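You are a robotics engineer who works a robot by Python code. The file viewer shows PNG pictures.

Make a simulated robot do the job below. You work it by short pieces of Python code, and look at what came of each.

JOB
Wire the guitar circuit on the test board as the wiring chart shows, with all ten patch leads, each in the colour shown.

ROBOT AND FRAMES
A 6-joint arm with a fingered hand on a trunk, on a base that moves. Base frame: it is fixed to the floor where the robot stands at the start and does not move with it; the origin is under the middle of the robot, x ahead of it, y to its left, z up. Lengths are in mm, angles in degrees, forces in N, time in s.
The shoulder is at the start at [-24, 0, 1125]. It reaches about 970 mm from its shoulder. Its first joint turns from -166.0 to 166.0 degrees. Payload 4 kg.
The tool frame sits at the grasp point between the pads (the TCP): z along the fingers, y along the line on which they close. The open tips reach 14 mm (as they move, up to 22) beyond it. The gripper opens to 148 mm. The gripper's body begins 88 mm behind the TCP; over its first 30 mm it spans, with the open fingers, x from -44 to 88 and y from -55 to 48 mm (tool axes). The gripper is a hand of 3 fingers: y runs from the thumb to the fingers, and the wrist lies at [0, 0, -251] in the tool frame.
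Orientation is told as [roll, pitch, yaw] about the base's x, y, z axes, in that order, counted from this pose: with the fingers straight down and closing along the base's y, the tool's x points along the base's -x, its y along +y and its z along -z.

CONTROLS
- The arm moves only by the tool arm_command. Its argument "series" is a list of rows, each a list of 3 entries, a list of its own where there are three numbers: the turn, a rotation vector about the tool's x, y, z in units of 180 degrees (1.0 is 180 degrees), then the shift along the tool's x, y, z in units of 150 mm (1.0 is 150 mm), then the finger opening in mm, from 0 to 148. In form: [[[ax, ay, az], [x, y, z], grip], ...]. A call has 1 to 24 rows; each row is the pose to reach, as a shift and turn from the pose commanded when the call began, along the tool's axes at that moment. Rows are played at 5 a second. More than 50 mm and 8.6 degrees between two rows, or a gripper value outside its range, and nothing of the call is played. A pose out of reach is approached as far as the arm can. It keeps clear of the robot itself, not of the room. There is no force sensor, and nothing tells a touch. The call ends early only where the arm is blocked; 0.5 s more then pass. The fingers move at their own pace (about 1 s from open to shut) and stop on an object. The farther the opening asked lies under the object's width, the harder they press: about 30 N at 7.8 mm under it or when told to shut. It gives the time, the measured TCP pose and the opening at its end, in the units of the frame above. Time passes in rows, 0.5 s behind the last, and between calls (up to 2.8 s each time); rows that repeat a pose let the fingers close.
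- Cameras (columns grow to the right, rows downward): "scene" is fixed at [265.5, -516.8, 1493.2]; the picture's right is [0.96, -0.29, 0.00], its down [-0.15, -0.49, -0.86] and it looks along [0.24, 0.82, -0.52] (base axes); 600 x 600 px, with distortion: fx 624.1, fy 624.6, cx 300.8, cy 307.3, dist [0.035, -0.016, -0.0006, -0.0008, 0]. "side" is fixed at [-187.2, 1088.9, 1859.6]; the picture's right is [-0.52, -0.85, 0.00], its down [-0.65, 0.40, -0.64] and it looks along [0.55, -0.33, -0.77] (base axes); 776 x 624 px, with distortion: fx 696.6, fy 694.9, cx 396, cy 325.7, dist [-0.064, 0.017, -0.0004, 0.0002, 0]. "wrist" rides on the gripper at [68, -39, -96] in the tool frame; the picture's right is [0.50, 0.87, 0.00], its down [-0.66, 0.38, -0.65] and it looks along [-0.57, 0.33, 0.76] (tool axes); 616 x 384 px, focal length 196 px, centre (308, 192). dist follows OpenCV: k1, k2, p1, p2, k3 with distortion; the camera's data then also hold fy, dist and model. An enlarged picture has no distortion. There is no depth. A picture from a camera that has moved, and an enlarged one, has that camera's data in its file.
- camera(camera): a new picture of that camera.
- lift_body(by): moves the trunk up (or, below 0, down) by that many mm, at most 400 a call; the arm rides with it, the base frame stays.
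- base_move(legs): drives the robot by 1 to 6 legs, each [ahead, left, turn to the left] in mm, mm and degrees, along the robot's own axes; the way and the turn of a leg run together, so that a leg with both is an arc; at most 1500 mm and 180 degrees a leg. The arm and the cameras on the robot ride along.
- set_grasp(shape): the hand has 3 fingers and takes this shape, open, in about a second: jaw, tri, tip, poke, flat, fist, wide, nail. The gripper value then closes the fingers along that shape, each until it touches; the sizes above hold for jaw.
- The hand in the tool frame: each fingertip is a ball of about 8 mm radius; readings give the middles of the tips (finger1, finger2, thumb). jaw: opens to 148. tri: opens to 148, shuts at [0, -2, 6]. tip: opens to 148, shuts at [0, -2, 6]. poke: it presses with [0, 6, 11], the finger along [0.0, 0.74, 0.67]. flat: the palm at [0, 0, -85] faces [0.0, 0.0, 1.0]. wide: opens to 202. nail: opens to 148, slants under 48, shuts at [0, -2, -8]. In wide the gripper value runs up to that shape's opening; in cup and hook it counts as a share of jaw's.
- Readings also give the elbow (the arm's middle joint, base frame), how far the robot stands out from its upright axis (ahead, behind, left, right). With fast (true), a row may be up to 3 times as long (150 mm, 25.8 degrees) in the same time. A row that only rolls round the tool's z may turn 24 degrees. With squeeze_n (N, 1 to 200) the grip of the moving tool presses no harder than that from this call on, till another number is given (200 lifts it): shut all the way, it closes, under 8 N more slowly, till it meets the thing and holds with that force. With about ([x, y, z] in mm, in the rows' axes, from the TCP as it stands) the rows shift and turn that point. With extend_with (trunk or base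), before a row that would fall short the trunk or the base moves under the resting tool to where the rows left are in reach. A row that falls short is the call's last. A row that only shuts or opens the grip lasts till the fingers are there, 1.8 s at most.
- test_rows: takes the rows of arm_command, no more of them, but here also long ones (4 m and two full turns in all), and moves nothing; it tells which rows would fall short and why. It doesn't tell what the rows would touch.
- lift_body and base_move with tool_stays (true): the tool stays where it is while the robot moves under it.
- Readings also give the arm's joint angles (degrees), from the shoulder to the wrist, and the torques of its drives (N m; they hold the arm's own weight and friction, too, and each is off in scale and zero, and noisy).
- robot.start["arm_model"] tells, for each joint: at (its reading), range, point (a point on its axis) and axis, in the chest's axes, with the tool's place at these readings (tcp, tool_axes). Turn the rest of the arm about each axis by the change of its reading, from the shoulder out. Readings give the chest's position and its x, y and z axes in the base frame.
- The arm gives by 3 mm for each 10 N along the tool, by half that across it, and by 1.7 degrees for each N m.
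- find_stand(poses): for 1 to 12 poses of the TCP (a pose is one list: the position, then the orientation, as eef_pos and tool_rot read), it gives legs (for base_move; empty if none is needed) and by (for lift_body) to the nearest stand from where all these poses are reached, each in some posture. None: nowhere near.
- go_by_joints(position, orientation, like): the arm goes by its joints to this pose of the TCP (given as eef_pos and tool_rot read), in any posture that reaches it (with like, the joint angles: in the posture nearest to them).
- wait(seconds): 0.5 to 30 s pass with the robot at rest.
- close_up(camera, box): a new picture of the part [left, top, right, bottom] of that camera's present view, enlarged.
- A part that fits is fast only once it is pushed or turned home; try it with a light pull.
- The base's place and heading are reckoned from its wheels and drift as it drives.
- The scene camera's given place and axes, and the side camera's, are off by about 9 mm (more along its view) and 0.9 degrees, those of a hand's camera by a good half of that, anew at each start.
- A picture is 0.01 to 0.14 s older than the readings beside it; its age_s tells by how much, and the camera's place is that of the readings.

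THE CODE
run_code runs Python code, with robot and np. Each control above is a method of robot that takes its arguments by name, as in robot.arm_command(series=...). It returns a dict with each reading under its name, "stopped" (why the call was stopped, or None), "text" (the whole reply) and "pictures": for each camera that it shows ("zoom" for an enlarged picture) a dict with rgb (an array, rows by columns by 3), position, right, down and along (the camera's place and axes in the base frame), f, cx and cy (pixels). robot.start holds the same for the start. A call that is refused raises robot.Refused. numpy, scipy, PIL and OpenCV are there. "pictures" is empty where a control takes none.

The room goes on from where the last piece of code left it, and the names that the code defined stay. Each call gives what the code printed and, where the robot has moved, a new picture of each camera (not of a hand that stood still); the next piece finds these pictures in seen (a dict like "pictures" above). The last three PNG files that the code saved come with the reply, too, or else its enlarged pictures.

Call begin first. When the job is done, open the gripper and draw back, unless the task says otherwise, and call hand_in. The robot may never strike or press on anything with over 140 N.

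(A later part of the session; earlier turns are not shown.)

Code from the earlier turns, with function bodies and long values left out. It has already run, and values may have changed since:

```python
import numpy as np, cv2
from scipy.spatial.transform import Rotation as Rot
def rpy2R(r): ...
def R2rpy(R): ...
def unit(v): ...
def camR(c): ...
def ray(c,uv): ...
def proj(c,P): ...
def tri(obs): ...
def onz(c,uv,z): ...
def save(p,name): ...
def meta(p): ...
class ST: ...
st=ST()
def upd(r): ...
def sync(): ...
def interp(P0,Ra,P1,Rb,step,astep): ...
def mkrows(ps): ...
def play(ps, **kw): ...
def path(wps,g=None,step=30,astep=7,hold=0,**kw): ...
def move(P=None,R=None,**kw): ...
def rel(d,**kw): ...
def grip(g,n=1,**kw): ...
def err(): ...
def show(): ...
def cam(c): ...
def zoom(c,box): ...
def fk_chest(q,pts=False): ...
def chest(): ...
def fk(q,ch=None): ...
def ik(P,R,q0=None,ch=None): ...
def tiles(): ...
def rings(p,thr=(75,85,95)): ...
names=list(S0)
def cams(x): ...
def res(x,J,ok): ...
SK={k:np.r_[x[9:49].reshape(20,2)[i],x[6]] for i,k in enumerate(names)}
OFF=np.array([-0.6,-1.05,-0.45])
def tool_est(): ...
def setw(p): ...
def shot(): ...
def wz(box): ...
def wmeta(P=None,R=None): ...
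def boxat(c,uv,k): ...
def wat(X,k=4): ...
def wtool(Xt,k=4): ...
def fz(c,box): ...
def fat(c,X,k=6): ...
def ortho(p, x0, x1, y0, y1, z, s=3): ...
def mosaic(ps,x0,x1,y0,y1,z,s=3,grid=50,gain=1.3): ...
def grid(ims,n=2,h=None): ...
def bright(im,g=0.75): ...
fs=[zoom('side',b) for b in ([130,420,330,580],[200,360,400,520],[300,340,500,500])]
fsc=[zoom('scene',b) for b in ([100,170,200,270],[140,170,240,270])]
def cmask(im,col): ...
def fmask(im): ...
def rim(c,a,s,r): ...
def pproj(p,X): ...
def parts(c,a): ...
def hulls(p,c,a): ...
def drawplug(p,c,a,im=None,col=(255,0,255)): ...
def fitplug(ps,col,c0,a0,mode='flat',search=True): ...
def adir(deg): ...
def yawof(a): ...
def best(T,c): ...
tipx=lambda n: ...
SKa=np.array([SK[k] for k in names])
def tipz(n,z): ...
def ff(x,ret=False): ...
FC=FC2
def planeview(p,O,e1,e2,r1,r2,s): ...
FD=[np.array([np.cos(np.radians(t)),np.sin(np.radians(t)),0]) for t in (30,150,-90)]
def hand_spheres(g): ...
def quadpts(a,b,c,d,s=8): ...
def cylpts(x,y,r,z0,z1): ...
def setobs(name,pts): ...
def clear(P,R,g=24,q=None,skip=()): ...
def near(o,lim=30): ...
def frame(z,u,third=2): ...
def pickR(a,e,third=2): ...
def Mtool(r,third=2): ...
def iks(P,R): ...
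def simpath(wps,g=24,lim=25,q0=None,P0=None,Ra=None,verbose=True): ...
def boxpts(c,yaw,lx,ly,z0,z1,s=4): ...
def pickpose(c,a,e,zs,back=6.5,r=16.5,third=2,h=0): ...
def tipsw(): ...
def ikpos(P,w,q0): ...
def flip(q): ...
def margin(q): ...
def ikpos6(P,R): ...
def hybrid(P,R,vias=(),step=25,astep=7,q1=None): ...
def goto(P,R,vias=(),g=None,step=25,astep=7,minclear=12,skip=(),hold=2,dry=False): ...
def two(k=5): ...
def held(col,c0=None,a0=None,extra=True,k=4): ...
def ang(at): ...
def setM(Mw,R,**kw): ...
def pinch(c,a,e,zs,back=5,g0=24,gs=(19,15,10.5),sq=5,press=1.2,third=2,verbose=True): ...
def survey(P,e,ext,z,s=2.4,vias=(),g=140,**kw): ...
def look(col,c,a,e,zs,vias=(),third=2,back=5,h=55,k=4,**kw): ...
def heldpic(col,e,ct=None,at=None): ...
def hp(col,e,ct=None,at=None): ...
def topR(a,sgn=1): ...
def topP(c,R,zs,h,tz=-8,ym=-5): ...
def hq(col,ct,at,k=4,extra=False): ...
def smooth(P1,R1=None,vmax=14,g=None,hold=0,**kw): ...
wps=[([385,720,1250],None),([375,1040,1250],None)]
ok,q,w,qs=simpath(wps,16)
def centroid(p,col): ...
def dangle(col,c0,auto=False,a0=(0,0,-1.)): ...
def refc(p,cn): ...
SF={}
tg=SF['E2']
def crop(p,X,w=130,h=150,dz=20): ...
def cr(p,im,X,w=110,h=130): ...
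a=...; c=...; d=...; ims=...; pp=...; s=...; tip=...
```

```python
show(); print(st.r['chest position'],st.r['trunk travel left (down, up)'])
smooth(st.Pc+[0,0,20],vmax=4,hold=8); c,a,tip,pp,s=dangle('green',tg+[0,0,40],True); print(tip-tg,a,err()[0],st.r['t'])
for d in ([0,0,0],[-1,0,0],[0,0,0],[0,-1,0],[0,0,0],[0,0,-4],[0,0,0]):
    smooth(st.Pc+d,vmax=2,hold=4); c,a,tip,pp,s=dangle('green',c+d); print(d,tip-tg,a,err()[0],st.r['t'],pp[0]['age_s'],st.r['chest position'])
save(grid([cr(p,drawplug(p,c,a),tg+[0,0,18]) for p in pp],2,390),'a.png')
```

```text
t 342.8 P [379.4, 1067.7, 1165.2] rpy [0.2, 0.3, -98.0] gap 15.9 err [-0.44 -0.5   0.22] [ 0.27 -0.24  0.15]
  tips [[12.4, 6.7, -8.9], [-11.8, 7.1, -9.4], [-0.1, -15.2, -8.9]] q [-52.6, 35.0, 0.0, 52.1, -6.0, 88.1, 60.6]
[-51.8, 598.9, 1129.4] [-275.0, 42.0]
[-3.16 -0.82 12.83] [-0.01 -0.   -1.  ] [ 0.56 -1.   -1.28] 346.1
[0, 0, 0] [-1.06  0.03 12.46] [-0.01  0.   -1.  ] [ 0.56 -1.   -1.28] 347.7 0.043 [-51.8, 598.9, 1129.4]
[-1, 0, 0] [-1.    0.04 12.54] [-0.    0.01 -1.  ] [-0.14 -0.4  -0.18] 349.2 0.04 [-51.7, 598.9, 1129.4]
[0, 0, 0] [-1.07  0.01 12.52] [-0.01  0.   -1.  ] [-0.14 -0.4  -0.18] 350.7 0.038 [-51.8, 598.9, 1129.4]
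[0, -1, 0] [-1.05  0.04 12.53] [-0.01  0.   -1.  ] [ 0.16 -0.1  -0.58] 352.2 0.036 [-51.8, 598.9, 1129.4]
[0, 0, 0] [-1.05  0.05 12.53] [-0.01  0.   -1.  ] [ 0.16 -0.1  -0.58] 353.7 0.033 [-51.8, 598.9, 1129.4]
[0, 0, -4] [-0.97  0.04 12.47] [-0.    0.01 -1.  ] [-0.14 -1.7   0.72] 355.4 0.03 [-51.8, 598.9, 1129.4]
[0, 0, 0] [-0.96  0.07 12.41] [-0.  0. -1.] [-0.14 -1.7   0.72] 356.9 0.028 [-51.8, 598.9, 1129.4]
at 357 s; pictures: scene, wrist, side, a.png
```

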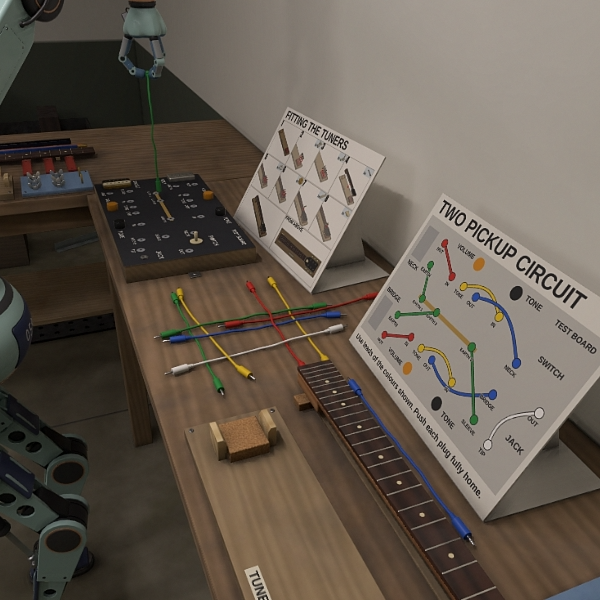

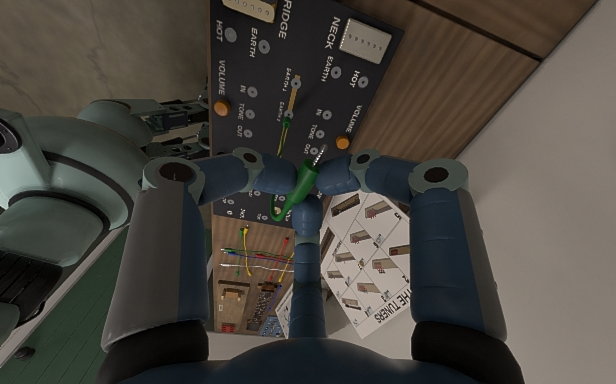

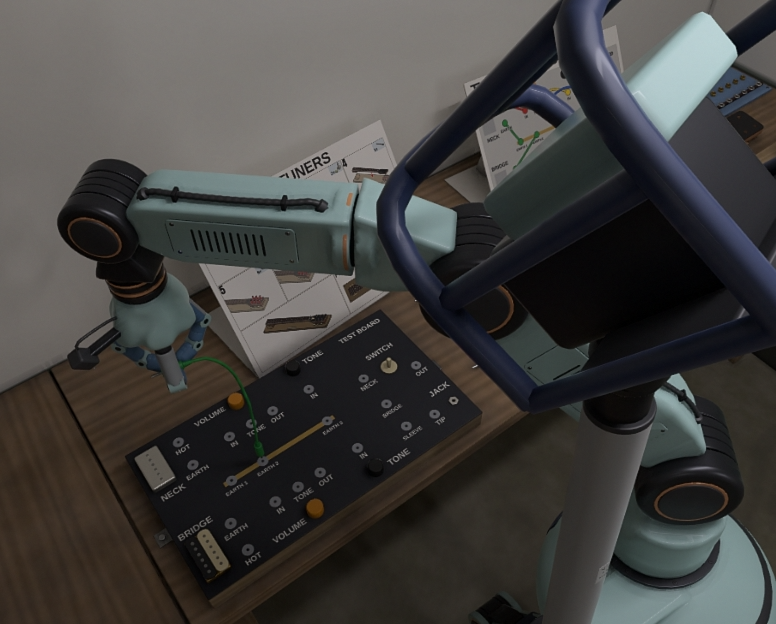

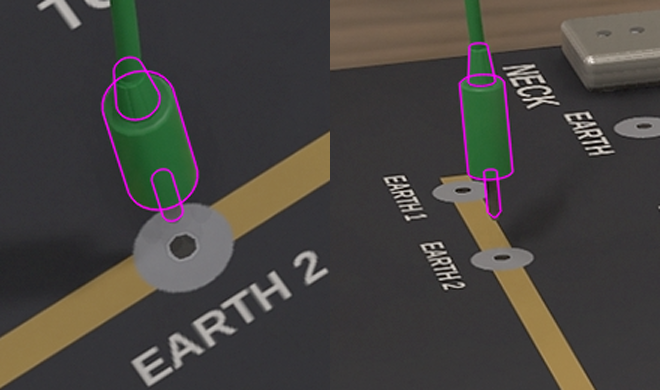

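```python
def bob(d,up=10,down=0,hold=5,vmax=4):
    P0=st.Pc.copy(); P1=P0+[d[0],d[1],up]; P2=P0+np.array(d)-[0,0,down]; ps=[]
    for A,B,v in ((P0,P1,6),(P1,P2,vmax)):
        n=int(max(3,np.ceil(np.linalg.norm(B-A)/v*1.3))); ps+=[(A+(B-A)*t,st.Rc,st.g) for t in (1-np.cos(np.pi*np.arange(1,n+1)/n))/2]
    return play(ps+[ps[-1]]*hold)
bob([0,0,0]); c,a,tip,pp,s=dangle('green',c,True); print(tip-tg,a)
for i in range(4):
    d=tg+[0,0,6]-tip
    if np.linalg.norm(d[:2])<0.35 and abs(d[2])<2: break
    bob(d); c,a,tip,pp,s=dangle('green',c+d); print(tip-tg,a,round(s))
ims=[cr(p,bright(p),tg+[0,0,18]) for p in pp]
d=tg-tip; bob([d[0],d[1],0],down=-d[2]+13,vmax=3); c,a,tip,pp,s=dangle('green',tg+[0,0,20]); print(tip-tg,a,round(s))
ims+=[cr(p,bright(p),tg+[0,0,18]) for p in pp]
save(grid(ims,4,390),'a.png')
```

```text
[-2.13 -1.58  9.18] [ 0.  0. -1.]
[0.47 0.66 5.94] [ 0.  0. -1.] 355
[-1.46 -1.01  6.23] [-0.  0. -1.] 355
[0.74 1.34 4.54] [-0.  0. -1.] 353
[-0.79  0.72  6.34] [-0.  0. -1.] 355
[ 0.23 -0.27 -0.72] [ 0.01  0.22 -0.98] 352
at 374 s; pictures: scene, wrist, side, a.png
```

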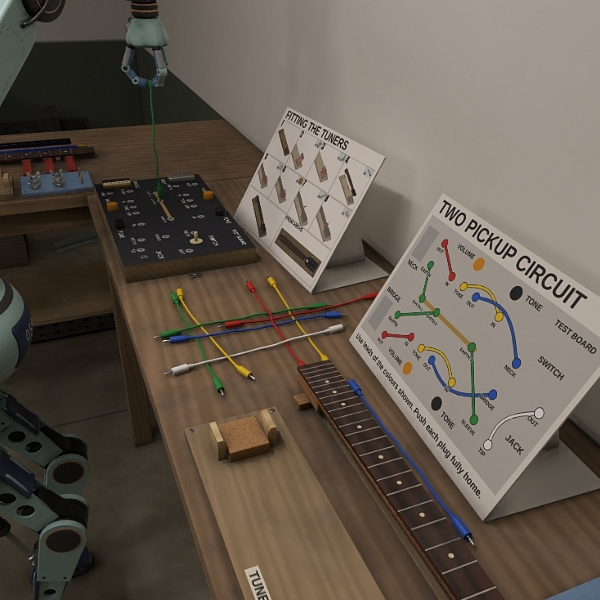

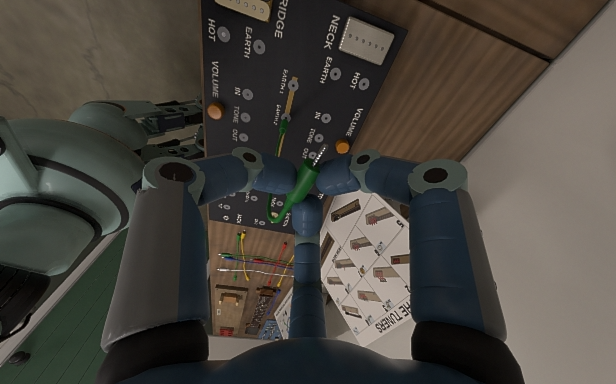

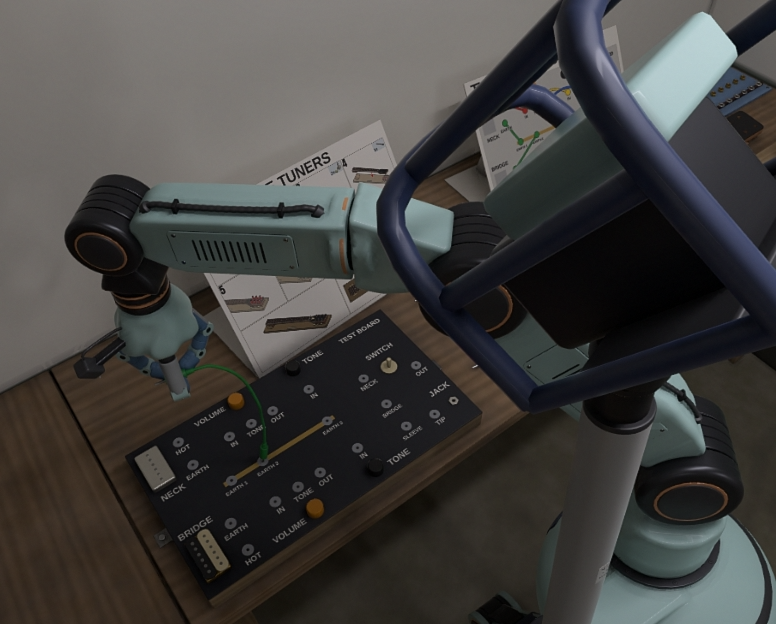

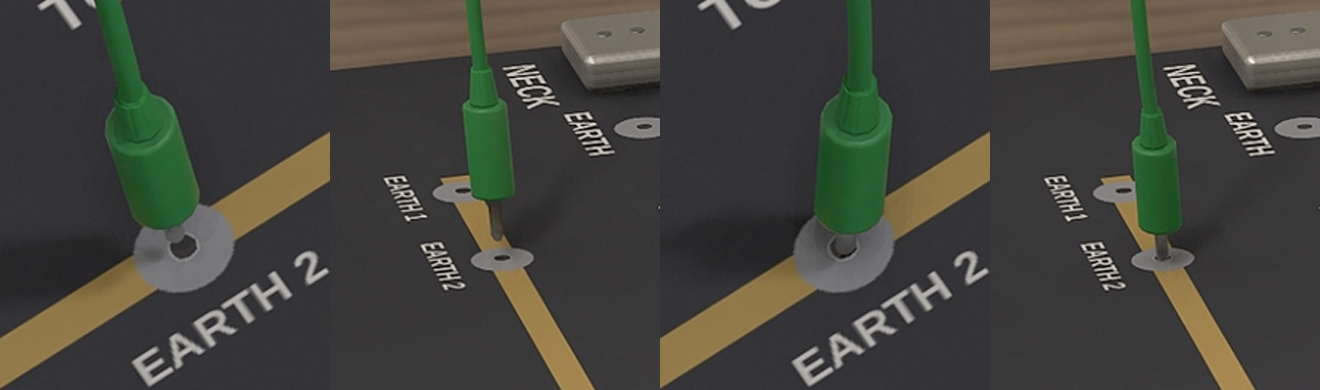

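```python
ims=[]
for i in range(4):
    d=np.r_[a[:2]*49*1.1,0]
    if np.linalg.norm(d)<7:
        P0=st.Pc.copy(); play([(P0+np.array(o),st.Rc,st.g) for o in ([0,0,4],[0,0,7],[d[0],d[1],4],[d[0],d[1],0],[d[0],d[1],-1],[d[0],d[1],-1],[d[0],d[1],-1],[d[0],d[1],-1])])
    else: smooth(st.Pc+d,vmax=3,hold=4)
    c,a,tip,pp,s=dangle('green',tg+[0,0,22]); print(d,tip-tg,a,round(s)); ims+=[cr(p,bright(p),tg+[0,0,18]) for p in pp]
save(grid(ims,4,390),'a.png')
```

```text
[ 0.28 11.96  0.  ] [ 0.1  -0.29 -0.61] [ 0.    0.22 -0.98] 352
[ 0.12 11.77  0.  ] [ 0.12 -0.2  -0.65] [ 0.    0.22 -0.98] 352
[ 0.15 11.73  0.  ] [ 0.06 -0.1  -0.59] [ 0.08  0.09 -0.99] 342
[4.15 4.79 0.  ] [-12.9    1.15   3.87] [-0.31 -0.13 -0.94] 8
at 383 s; pictures: scene, wrist, side, a.png
```

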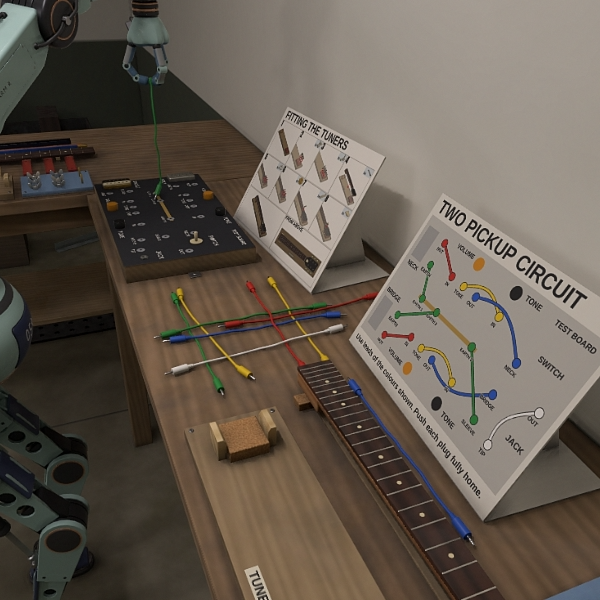

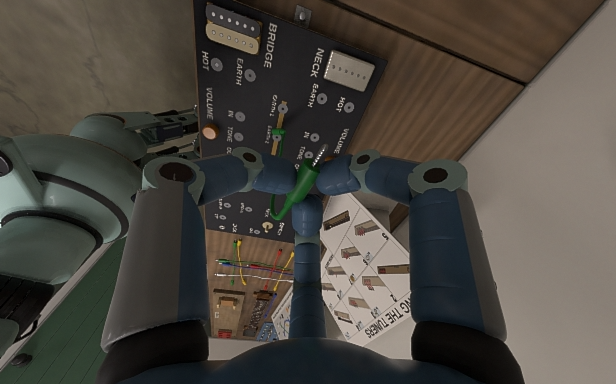

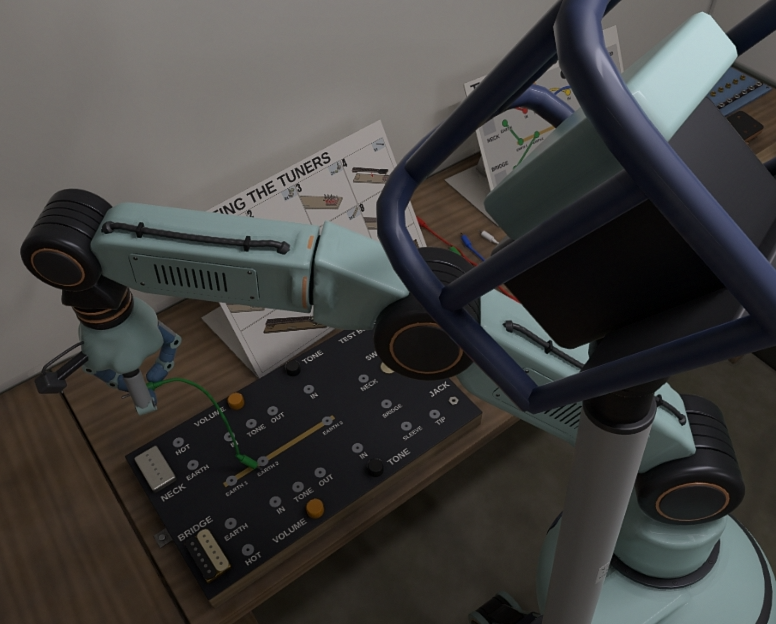

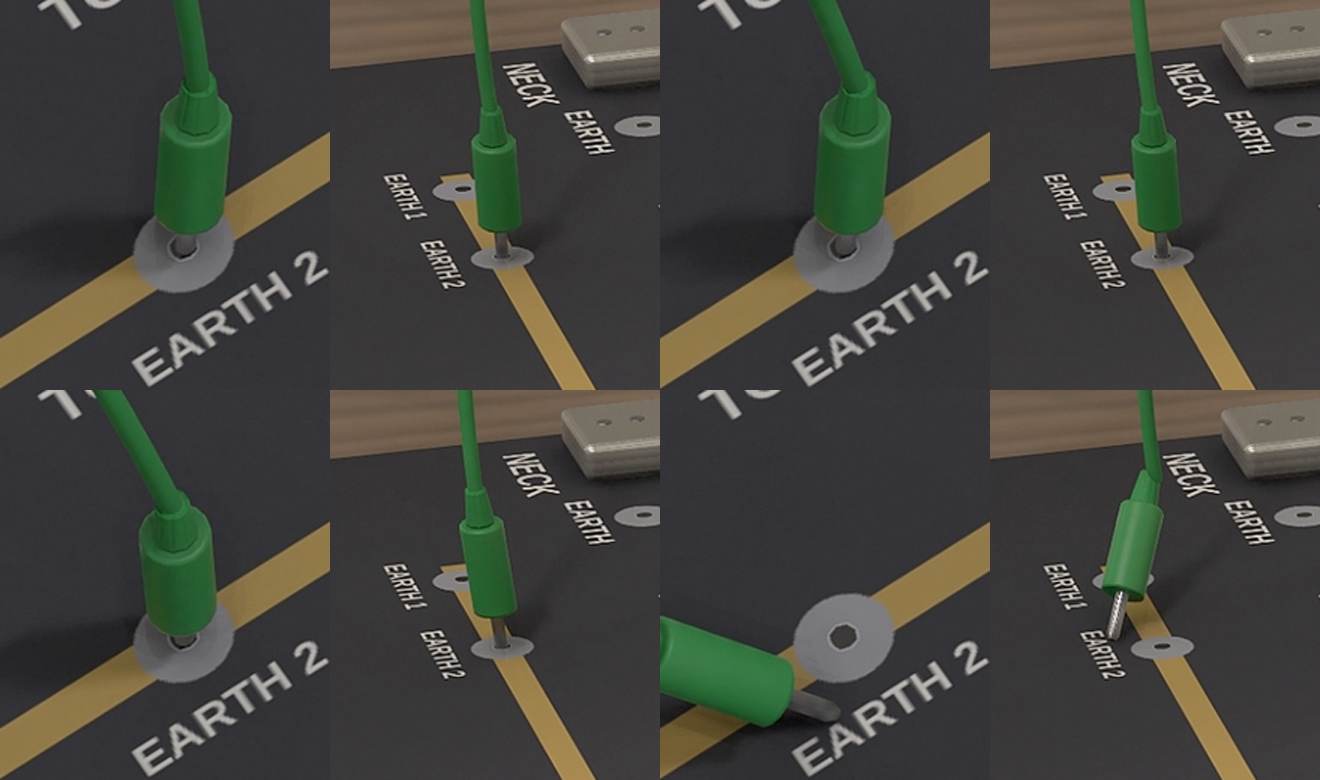

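```python
wps=[([375,1040,1235],topR(adir(82),1)),([375,990,1235],topR(adir(170),1)),([370,930,1235],topR(adir(270),1))]
ok,q,w,qs=simpath(wps,16)
wps2=[([368,900,1150],None),([365,820,1080],None),([360,720,1000],None),([355,650,940],None),([353,622,905],None)]
ok2,q,w,qs=simpath(wps+wps2,16)
if ok and ok2:
    path(wps,step=12,astep=6,hold=6); print(st.r['finger_gap'])
    path(wps2,step=12,hold=3); show()
    save(grid([bright(fz('side',[220,330,520,520])),bright(fz('scene',[110,190,260,340]))],2,600),'a.png')
```

```text
ok end q [ -44.27   14.81    0.     72.09   -5.3    87.65 -135.87] {}
  IK trouble at [354.  636.  922.5] [  -6.12   14.79    0.    128.74   -2.22   28.93 -172.  ] 1.0
  BAD end q [  -4.52   17.04    0.    129.52   -3.66   25.83 -172.  ] {'board': (18.1, 'f1')}
at 383 s; pictures: none, as the robot has not moved
```

```python
wps=[([375,1040,1235],topR(adir(82),1)),([385,990,1235],topR(adir(170),1)),([375,930,1235],topR(adir(260),1))]
wps2=[([372,900,1150],None),([370,820,1080],None),([365,720,1000],topR(adir(255),1)),([358,650,940],None),([353,622,905],None)]
ok,q,w,qs=simpath(wps+wps2,16)
if ok:
    path(wps,step=12,astep=6,hold=6); print(st.r['finger_gap'])
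    path(wps2,step=12,hold=3); show()
    save(grid([bright(fz('side',[220,330,520,520])),bright(fz('scene',[110,190,260,340]))],2,600),'a.png')
```

```text
ok end q [  -3.71   17.05    0.    129.45   -1.12   25.91 -160.42] {'board': (17.3, 'f1')}
15.9
t 402.5 P [352.9, 620.2, 905.3] rpy [-0.2, 0.0, 75.2] gap 15.1 err [-0.1 -1.8  0.3] [-0.05 -0.19  0.2 ]
  tips [[12.7, 5.5, -9.1], [-11.8, 7.0, -8.8], [0.6, -16.5, -8.0]] q [-3.5, 16.8, 0.0, 129.8, -1.2, 25.6, -160.7]
at 403 s; pictures: scene, wrist, side, a.png
```

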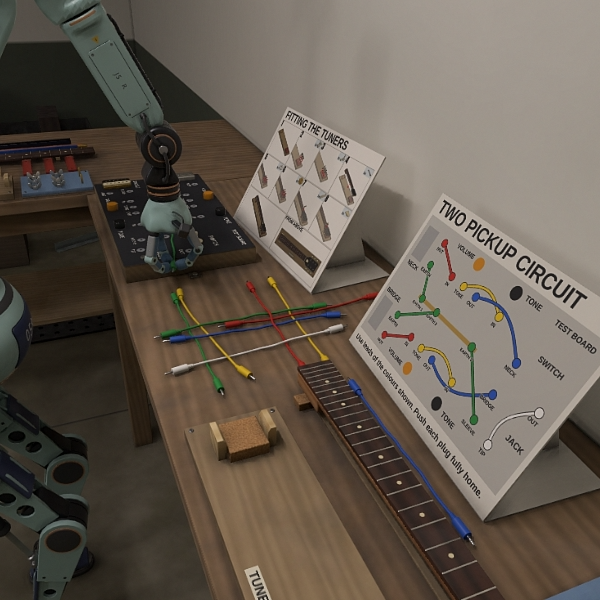

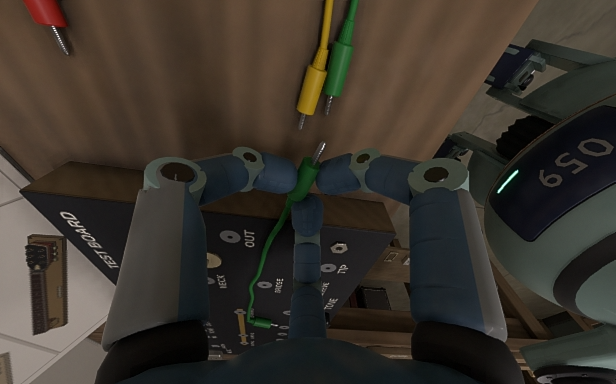

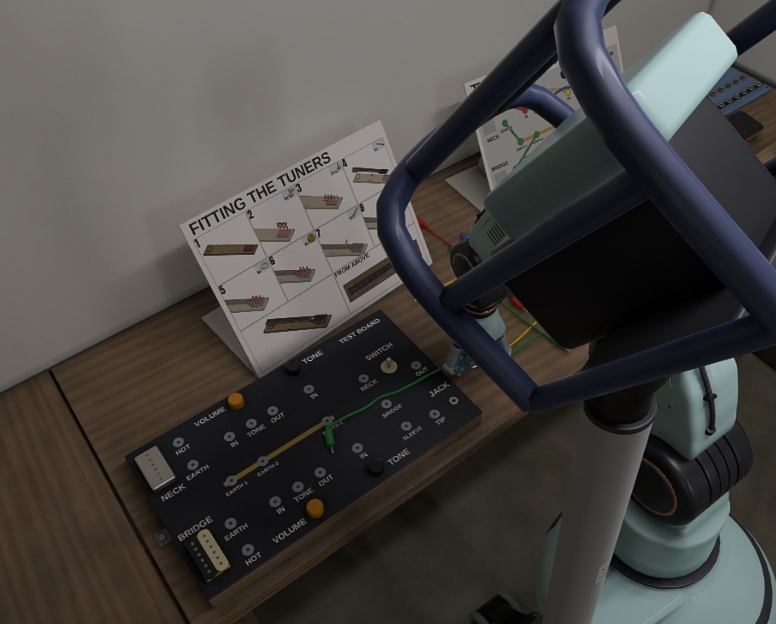

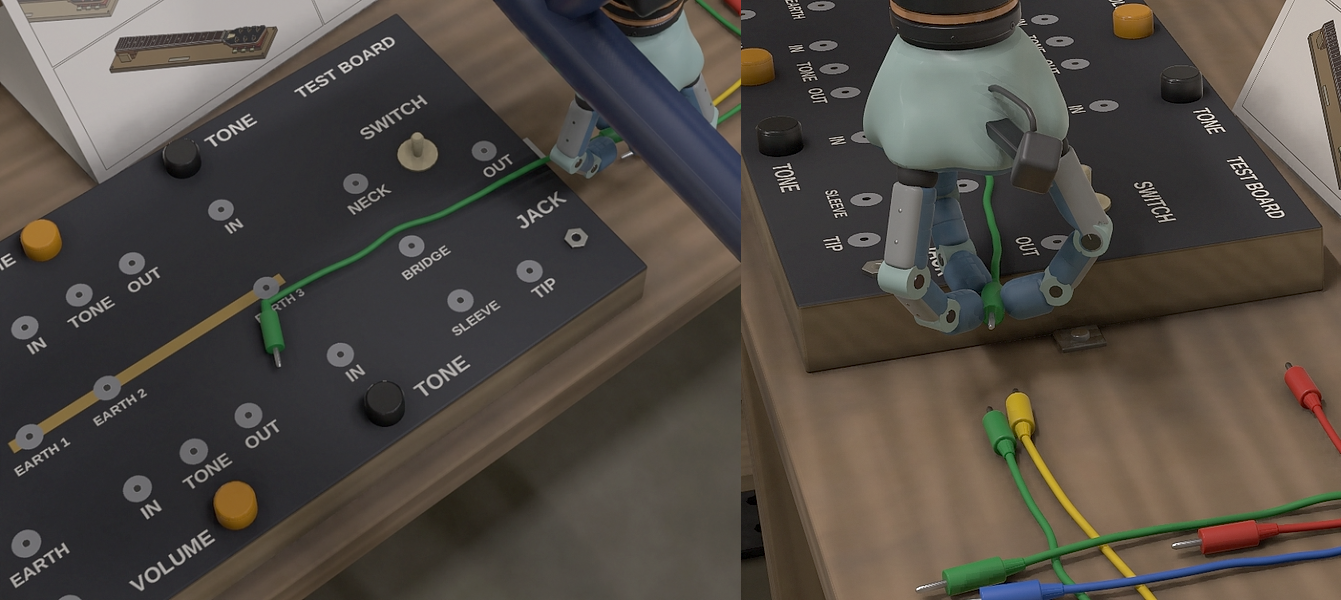

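```python
grip(32,4); rel([0,0,60],step=12,hold=2)
c,a,tip,pp,s=dangle('green',np.array([355,630,888.]),False,a0=(-.1,-.75,-.65)); print(c,a,tip,s)
pw=wat(c,3)
c,a,s=fitplug([pw,pp[1]],'green',c,a,'free'); print(c,a,c+26*a,s)
save(grid([drawplug(pw,c,a),drawplug(pp[1],c,a),drawplug(pp[0],c,a)],3,450),'a.png')
```

```text
[362.99 623.42 877.14] [-0.16 -0.84 -0.52] [358.91 601.58 863.64] 317.4239797079029
[362.91 622.78 877.69] [-0.15 -0.81 -0.56] [359.01 601.61 863.1 ] 376.05362975283305
at 406 s; pictures: scene, wrist, side, a.png
```

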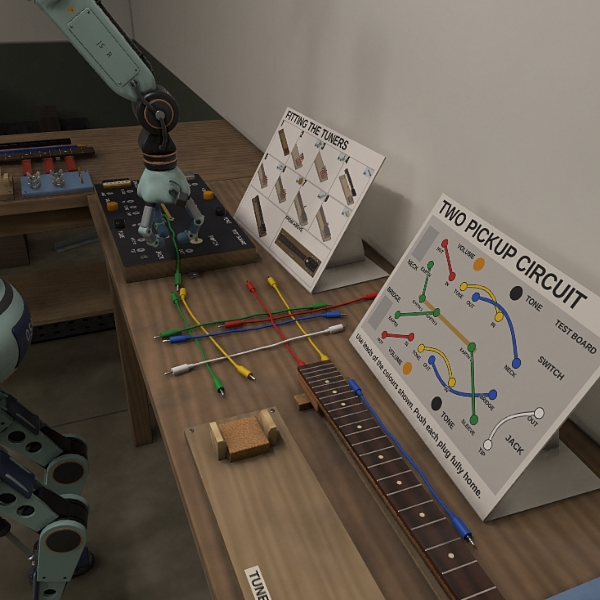

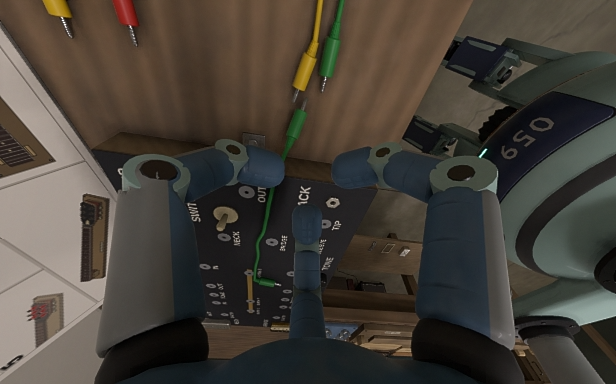

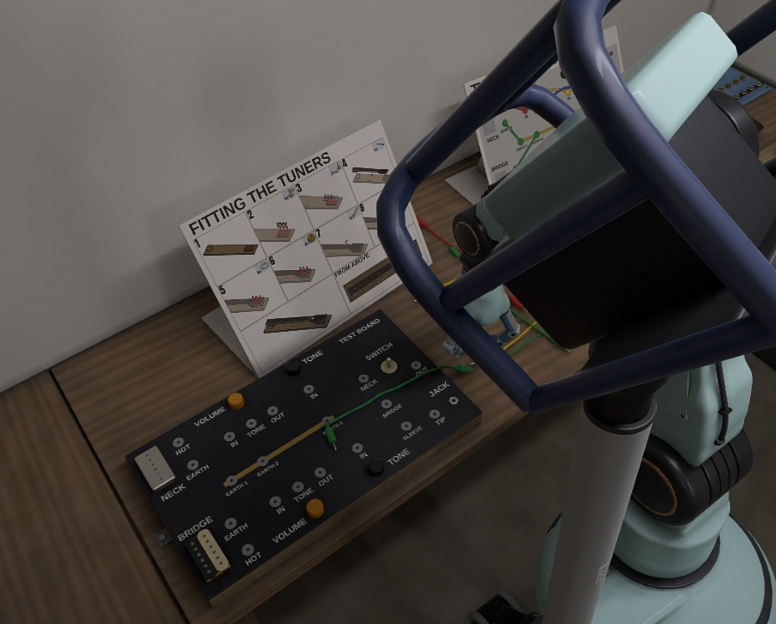

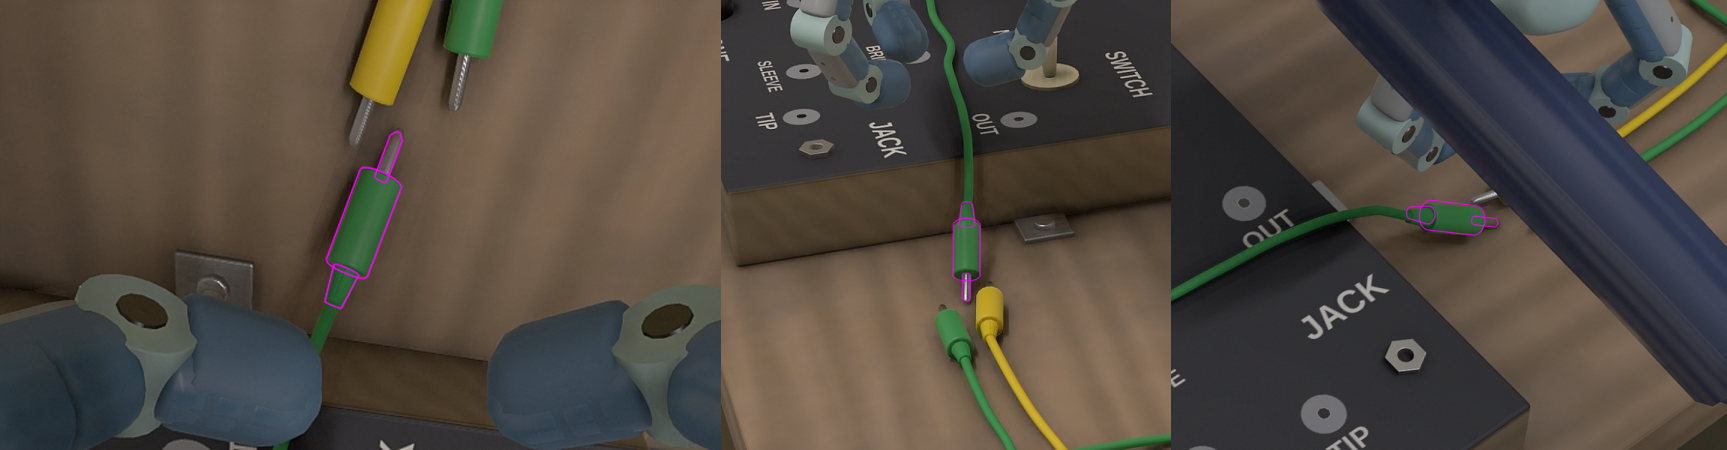

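```python
def tripose(c,a,e,s0=-4,y0=0,third=2):
    h=unit(np.r_[a[:2],0]); R=pickR(h,e,third); u=R@FD[third]; n=unit(u-a*(u@a))
    G=c+a*s0+n*y0; return G-R[:,2]*6,R
c=np.array([362.9,623,877.4]); a=unit([-.155,-.825,-.54])
for e in (62,66,70):
    Pp,Rp=tripose(c,a,e); print(e,near(clear(Pp,Rp,28,ikpos6(Pp,Rp))))
Pp,Rp=tripose(c,a,68)
rel([0,0,40]); upd(robot.set_grasp(shape='tri')); st.g=148
goto(Pp-Rp[:,2]*60-OFF,Rp,g=60,vias=[[360,630,990]])
pw=wat(c,4); c,a,s=fitplug([pw,fat('scene',c,6)],'green',c,a,'free'); print(c,a,s)
Pp,Rp=tripose(c,a,68); Pp=Pp-OFF
grip(28,3); move(Pp-Rp[:,2]*20,Rp,step=12); move(Pp,Rp,step=5,hold=2); show()
ims=[drawplug(pw,c,a),bright(wtool([0,0,3],4)),bright(fat('scene',c,6))[108:492,108:492]]
save(grid(ims,3,384),'a.png')
```

```text
62 {'board': (-8.3, 'f0'), 'table': (9.0, 'f0')}
66 {'board': (-8.3, 'f0'), 'table': (9.9, 'f0')}
70 {'board': (-5.6, 'f0'), 'table': (10.9, 'f0')}
  ok end q [-20.13  20.65   0.   118.2  -28.65  49.51 -37.48] {'board': (23.4, 'f0')}
[363.17 624.29 877.34] [-0.15 -0.83 -0.53] 349.5188645470172
t 415.8 P [365.8, 627.4, 889.8] rpy [-21.1, 0.7, -9.4] gap 27.4 err [ 1.05 -3.49  4.32] [1.   0.54 0.58]
  tips [[18.1, 5.6, 5.2], [-19.1, 10.3, 6.5], [-0.7, -21.7, 5.6]] q [-16.4, 26.0, 0.0, 120.8, -32.7, 41.1, -36.6]
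at 416 s; pictures: scene, wrist, side, a.png
```

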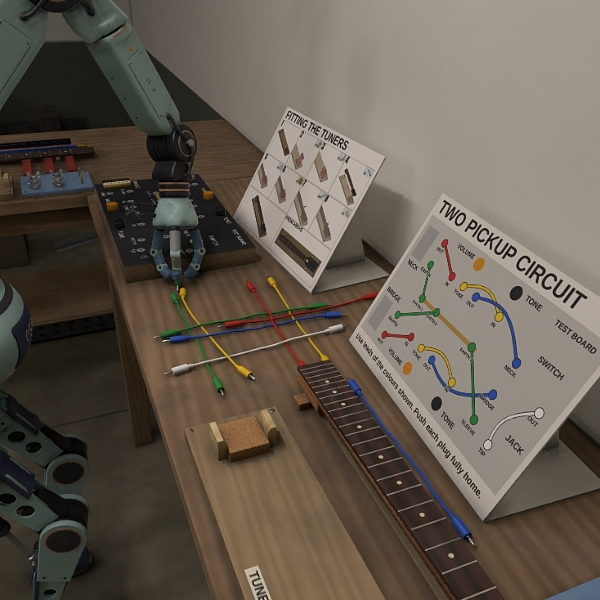

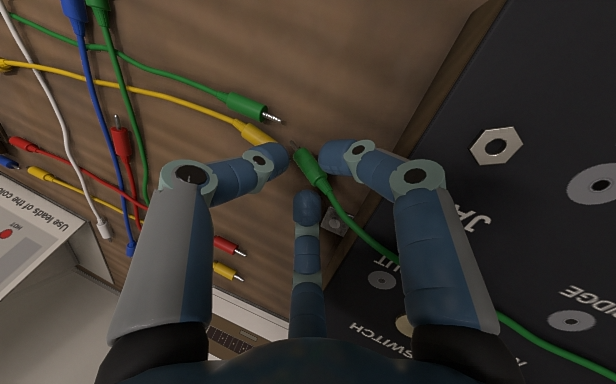

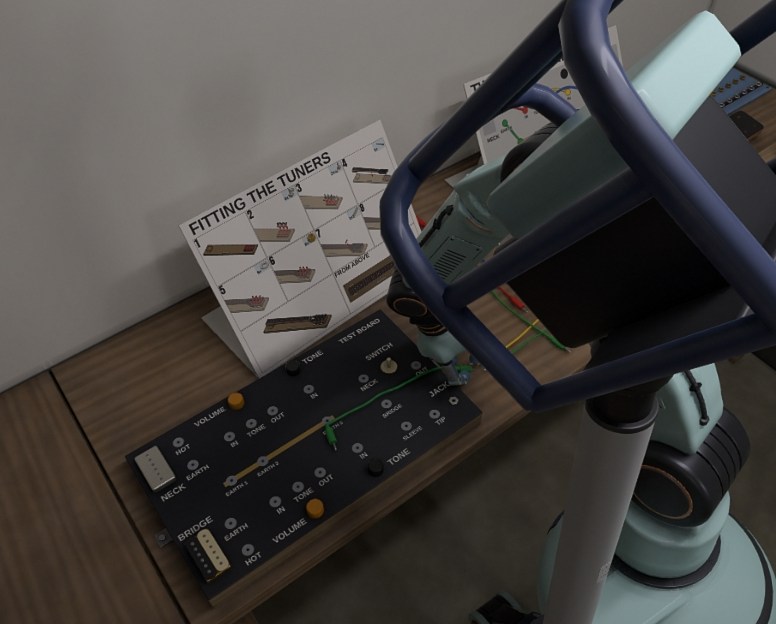

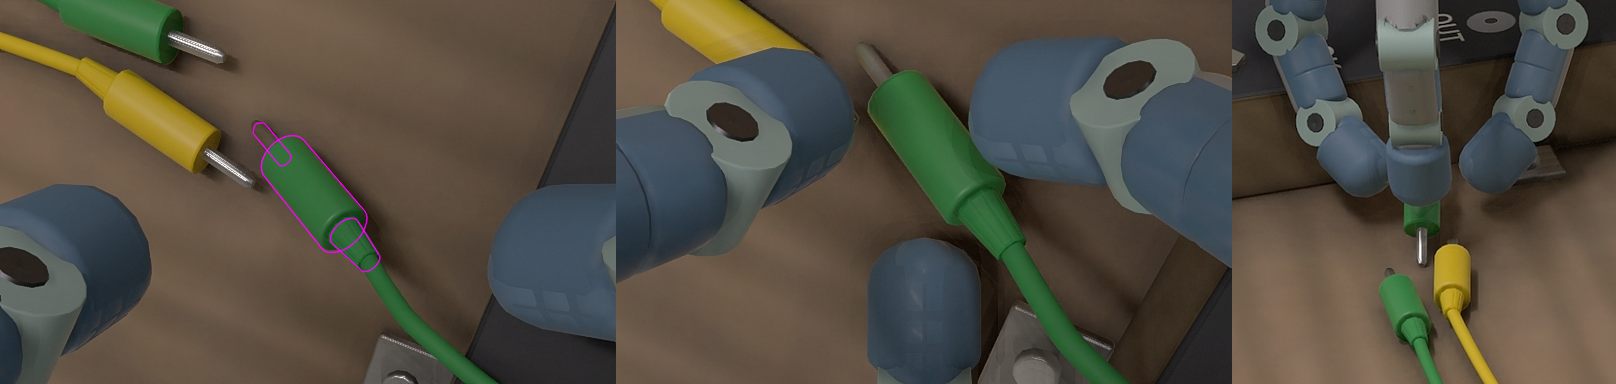

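```python
rel([0,-3,14],step=6,hold=1); show()
for e in (70,74,78,82):
  for dy in (0,8):
    Pp,Rp=tripose(c,a,e,s0=-3); Rz=Rot.from_euler('z',dy,degrees=True).as_matrix(); Rp=Rz@Rp
    print(e,dy,[near(clear(Pp,Rp,g))['board'] for g in (23,14)])
```

```text
t 417.1 P [366.2, 624.4, 900.0] rpy [-22.0, -0.1, -9.7] gap 29.0 err [ 1.45 -3.49  0.52] [-0.02 -0.1   0.29]
  tips [[20.2, 16.7, 7.1], [-19.1, 10.3, 6.5], [-0.7, -21.7, 5.6]] q [-16.6, 24.6, 0.0, 121.3, -33.7, 42.1, -35.6]
70 0 [(-4.8, 'f0'), (-2.4, 'f0')]
70 8 [(-1.2, 'f0'), (0.2, 'f0')]
74 0 [(-2.1, 'f0'), (0.2, 'f0')]
74 8 [(1.3, 'f0'), (3.4, 'f0')]
78 0 [(0.6, 'f0'), (2.9, 'f0')]
78 8 [(4.0, 'f0'), (6.2, 'f0')]
82 0 [(3.4, 'f0'), (5.6, 'f0')]
82 8 [(6.8, 'f0'), (8.9, 'f0')]
at 417 s; pictures: scene, wrist, side
```

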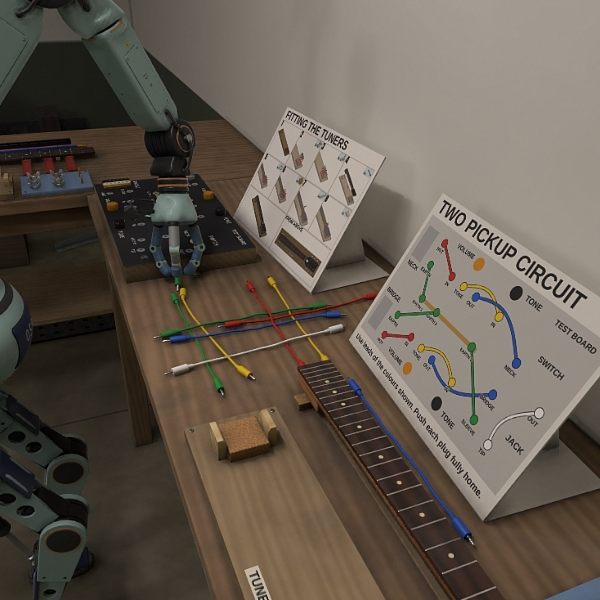

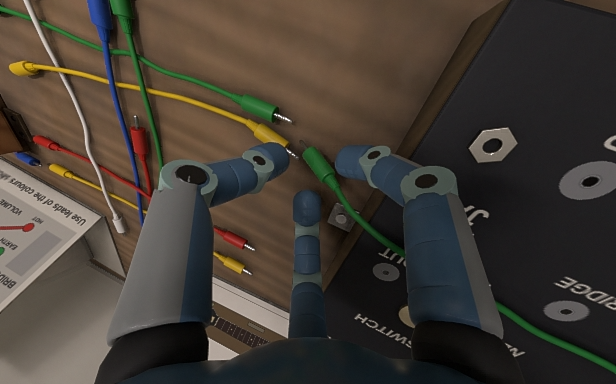

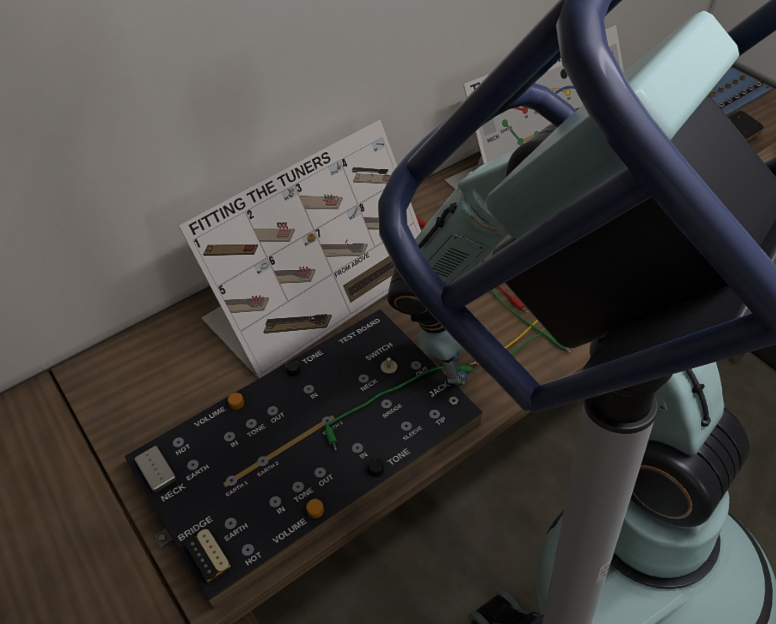

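```python
rel([0,-2,10],g=23,hold=4); show()
def resync():
    st.Pc=st.P-OFF; st.Rc=st.R.copy()
if np.linalg.norm(err()[0]-OFF)>1.6: resync(); print('resynced')
pw=wat(c,4); c,a,s=fitplug([pw,fat('scene',c,6)],'green',c,a,'free'); print(c,a,s)
Pp,Rp=tripose(c,a,76,s0=-3,y0=-0.5); Rp=Rot.from_euler('z',8,degrees=True).as_matrix()@Rp; Pp=Pp-OFF
move(Pp-Rp[:,2]*15,Rp,step=8); move(Pp,Rp,step=4,hold=2); show()
ims=[bright(wtool([0,0,3],4)),bright(fat('scene',c,6))[108:492,108:492]]
grip(15,3,squeeze_n=8); show(); grip(0,5,squeeze_n=8); show()
ims+=[bright(wtool([0,0,3],4)),bright(fat('scene',c,6))[108:492,108:492]]
rel([0,0,25],step=4,hold=3); show()
ims+=[bright(wtool([0,0,3],4)),bright(fat('scene',c+[0,0,20],6))[108:492,108:492]]
save(grid(ims,2,384),'a.png')
```

```text
t 418.3 P [365.4, 624.4, 910.4] rpy [-22.1, -0.3, -10.0] gap 22.8 err [ 0.65 -1.49  0.92] [-0.15 -0.28 -0.02]
  tips [[16.0, 9.6, 5.4], [-16.6, 8.6, 6.0], [0.1, -19.0, 6.1]] q [-16.7, 23.2, 0.0, 121.3, -32.9, 43.3, -36.1]
resynced
[363.08 623.92 878.32] [-0.14 -0.82 -0.55] 253.38137728139498
t 420.5 P [363.6, 628.8, 884.7] rpy [-14.1, 0.1, -1.5] gap 23.2 err [-0.78 -0.34 -1.14] [-0.1   0.1  -0.05]
  tips [[16.0, 9.6, 5.4], [-17.0, 10.7, 5.5], [-0.7, -19.8, 6.1]] q [-13.3, 23.2, 0.0, 125.5, -30.7, 31.2, -47.9]
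t 421.9 P [363.5, 628.7, 884.8] rpy [-14.2, 0.1, -1.5] gap 20.0 err [-0.88 -0.44 -1.04] [-0.2   0.11 -0.05]
  tips [[11.5, 5.9, 3.8], [-11.4, 6.3, 4.2], [-0.1, -13.9, 3.7]] q [-13.4, 23.2, 0.0, 125.6, -30.8, 31.3, -47.8]
t 423.1 P [363.5, 628.7, 884.8] rpy [-14.2, 0.1, -1.5] gap 19.7 err [-0.88 -0.44 -1.04] [-0.2   0.11 -0.05]
  tips [[11.5, 5.9, 3.8], [-12.4, 5.9, 4.8], [-0.1, -13.9, 3.7]] q [-13.4, 23.2, 0.0, 125.6, -30.8, 31.3, -47.8]
t 425.5 P [364.0, 628.8, 909.9] rpy [-14.1, 0.0, -1.5] gap 18.3 err [-0.38 -0.34 -0.94] [-0.1   0.   -0.05]
  tips [[11.5, 5.9, 3.8], [-10.4, 6.0, 3.6], [0.3, -12.5, 4.0]] q [-13.5, 19.7, 0.0, 125.4, -28.0, 34.5, -51.0]
at 426 s; pictures: scene, wrist, side, a.png
```

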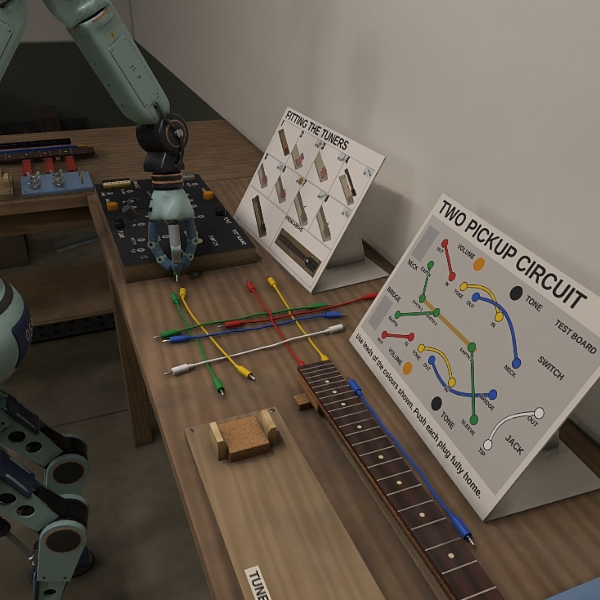

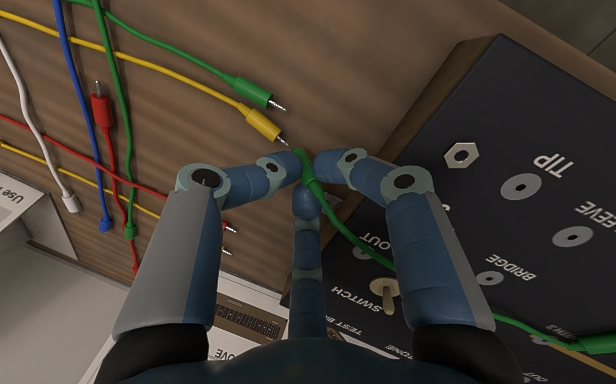

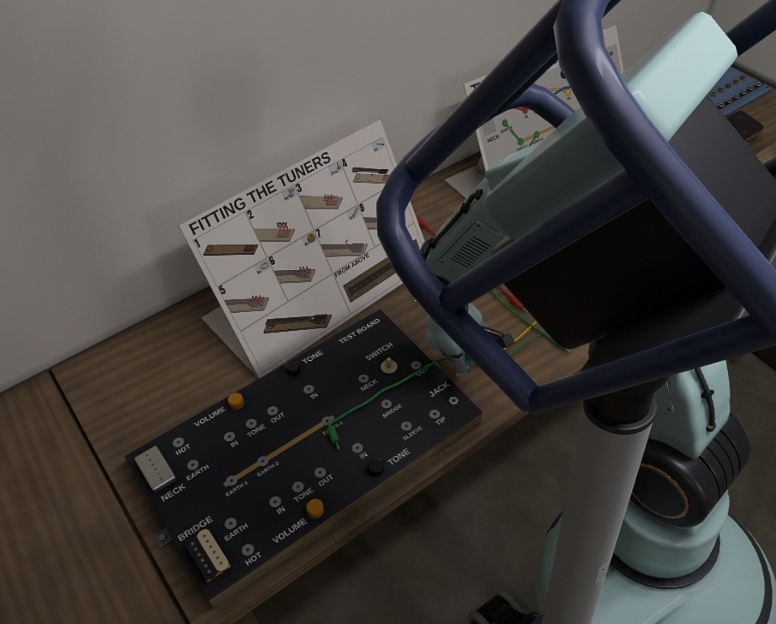

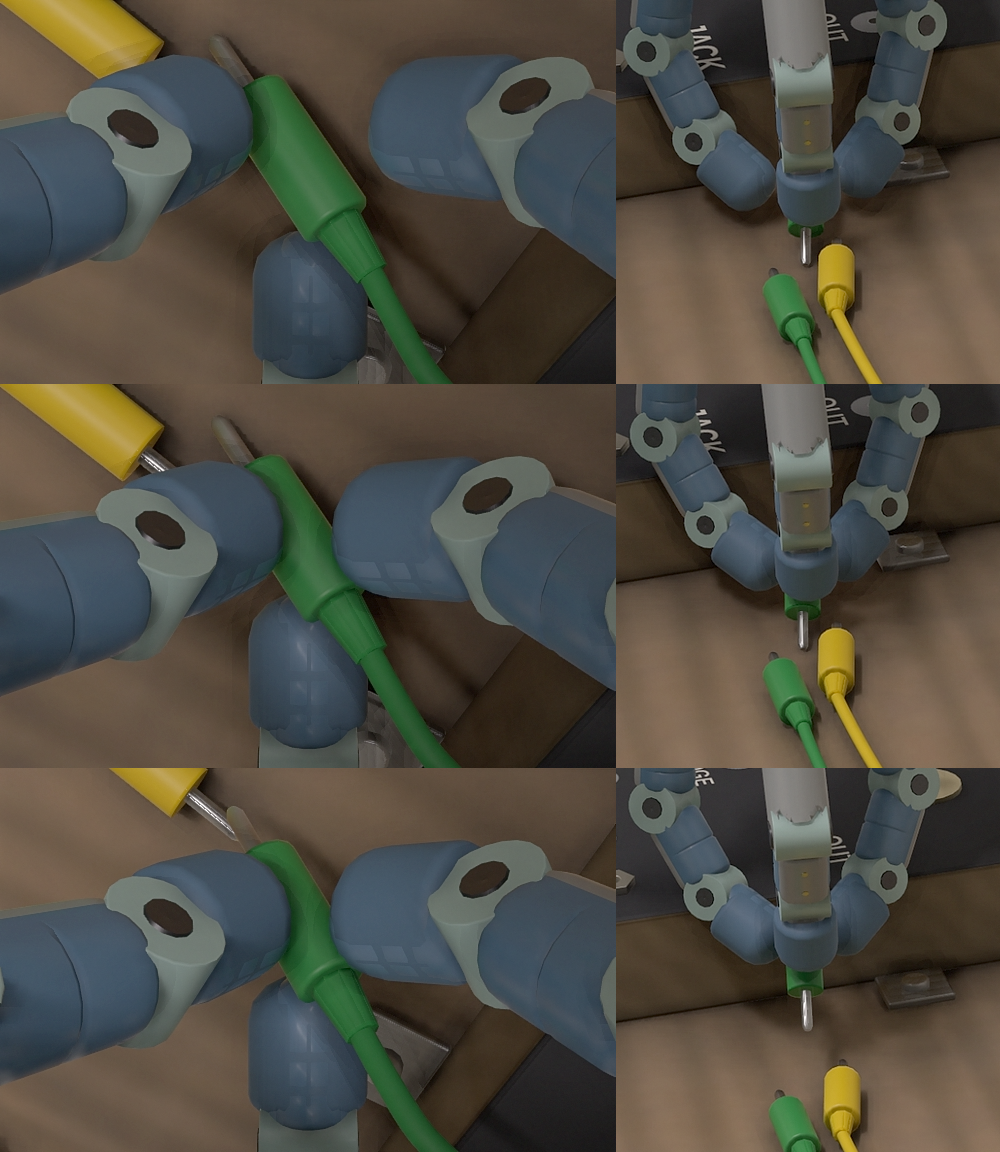

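```python
def h3(col,ct,at,cams=('scene','side'),k=5,ret=False):
    P,R=tool_est(); pp=[wtool([0,0,8],k)]+[fat(cn,P+R@ct,6) for cn in cams]
    c_,a_,s=fitplug(pp,col,P+R@ct,R@at,'free'); ct=R.T@(c_-P); at=R.T@a_
    print('t',st.r['t'],'gap',st.r['finger_gap'],st.r['fingertips'],'in hand',ct,np.round(ang(at),1),round(s))
    return ct,at,[drawplug(pp[0],c_,a_)]+[cr(p,drawplug(p,c_,a_),c_,96,96) for p in pp[1:]]
move([365,660,960],step=12); move([365,740,990],step=14,hold=1)
ct=np.array([0,-1,9.]); at=unit([0,-.55,.83]); ims=[]
for sq in (8,15,25):
    grip(0,8,squeeze_n=sq); ct,at,im=h3('green',ct,at); ims+=im
save(grid(ims,3,384),'a.png')
```

```text
t 430.4 gap 18.6 [[11.5, 5.9, 3.8], [-10.4, 6.0, 3.6], [0.3, -12.5, 4.0]] in hand [ 2.16 -3.5   8.49] [22.7 -4.4] 136
t 432.1 gap 18.5 [[10.1, 6.3, 2.8], [-10.4, 5.6, 2.6], [0.3, -10.7, 2.7]] in hand [ 1.91 -3.17  8.59] [20.8 -3.9] 119
t 433.8 gap 18.1 [[10.1, 6.3, 2.8], [-10.4, 5.6, 3.6], [0.0, -10.0, 1.7]] in hand [ 1.78 -2.73  8.45] [17.8 -4.2] 106
at 434 s; pictures: scene, wrist, side, a.png
```

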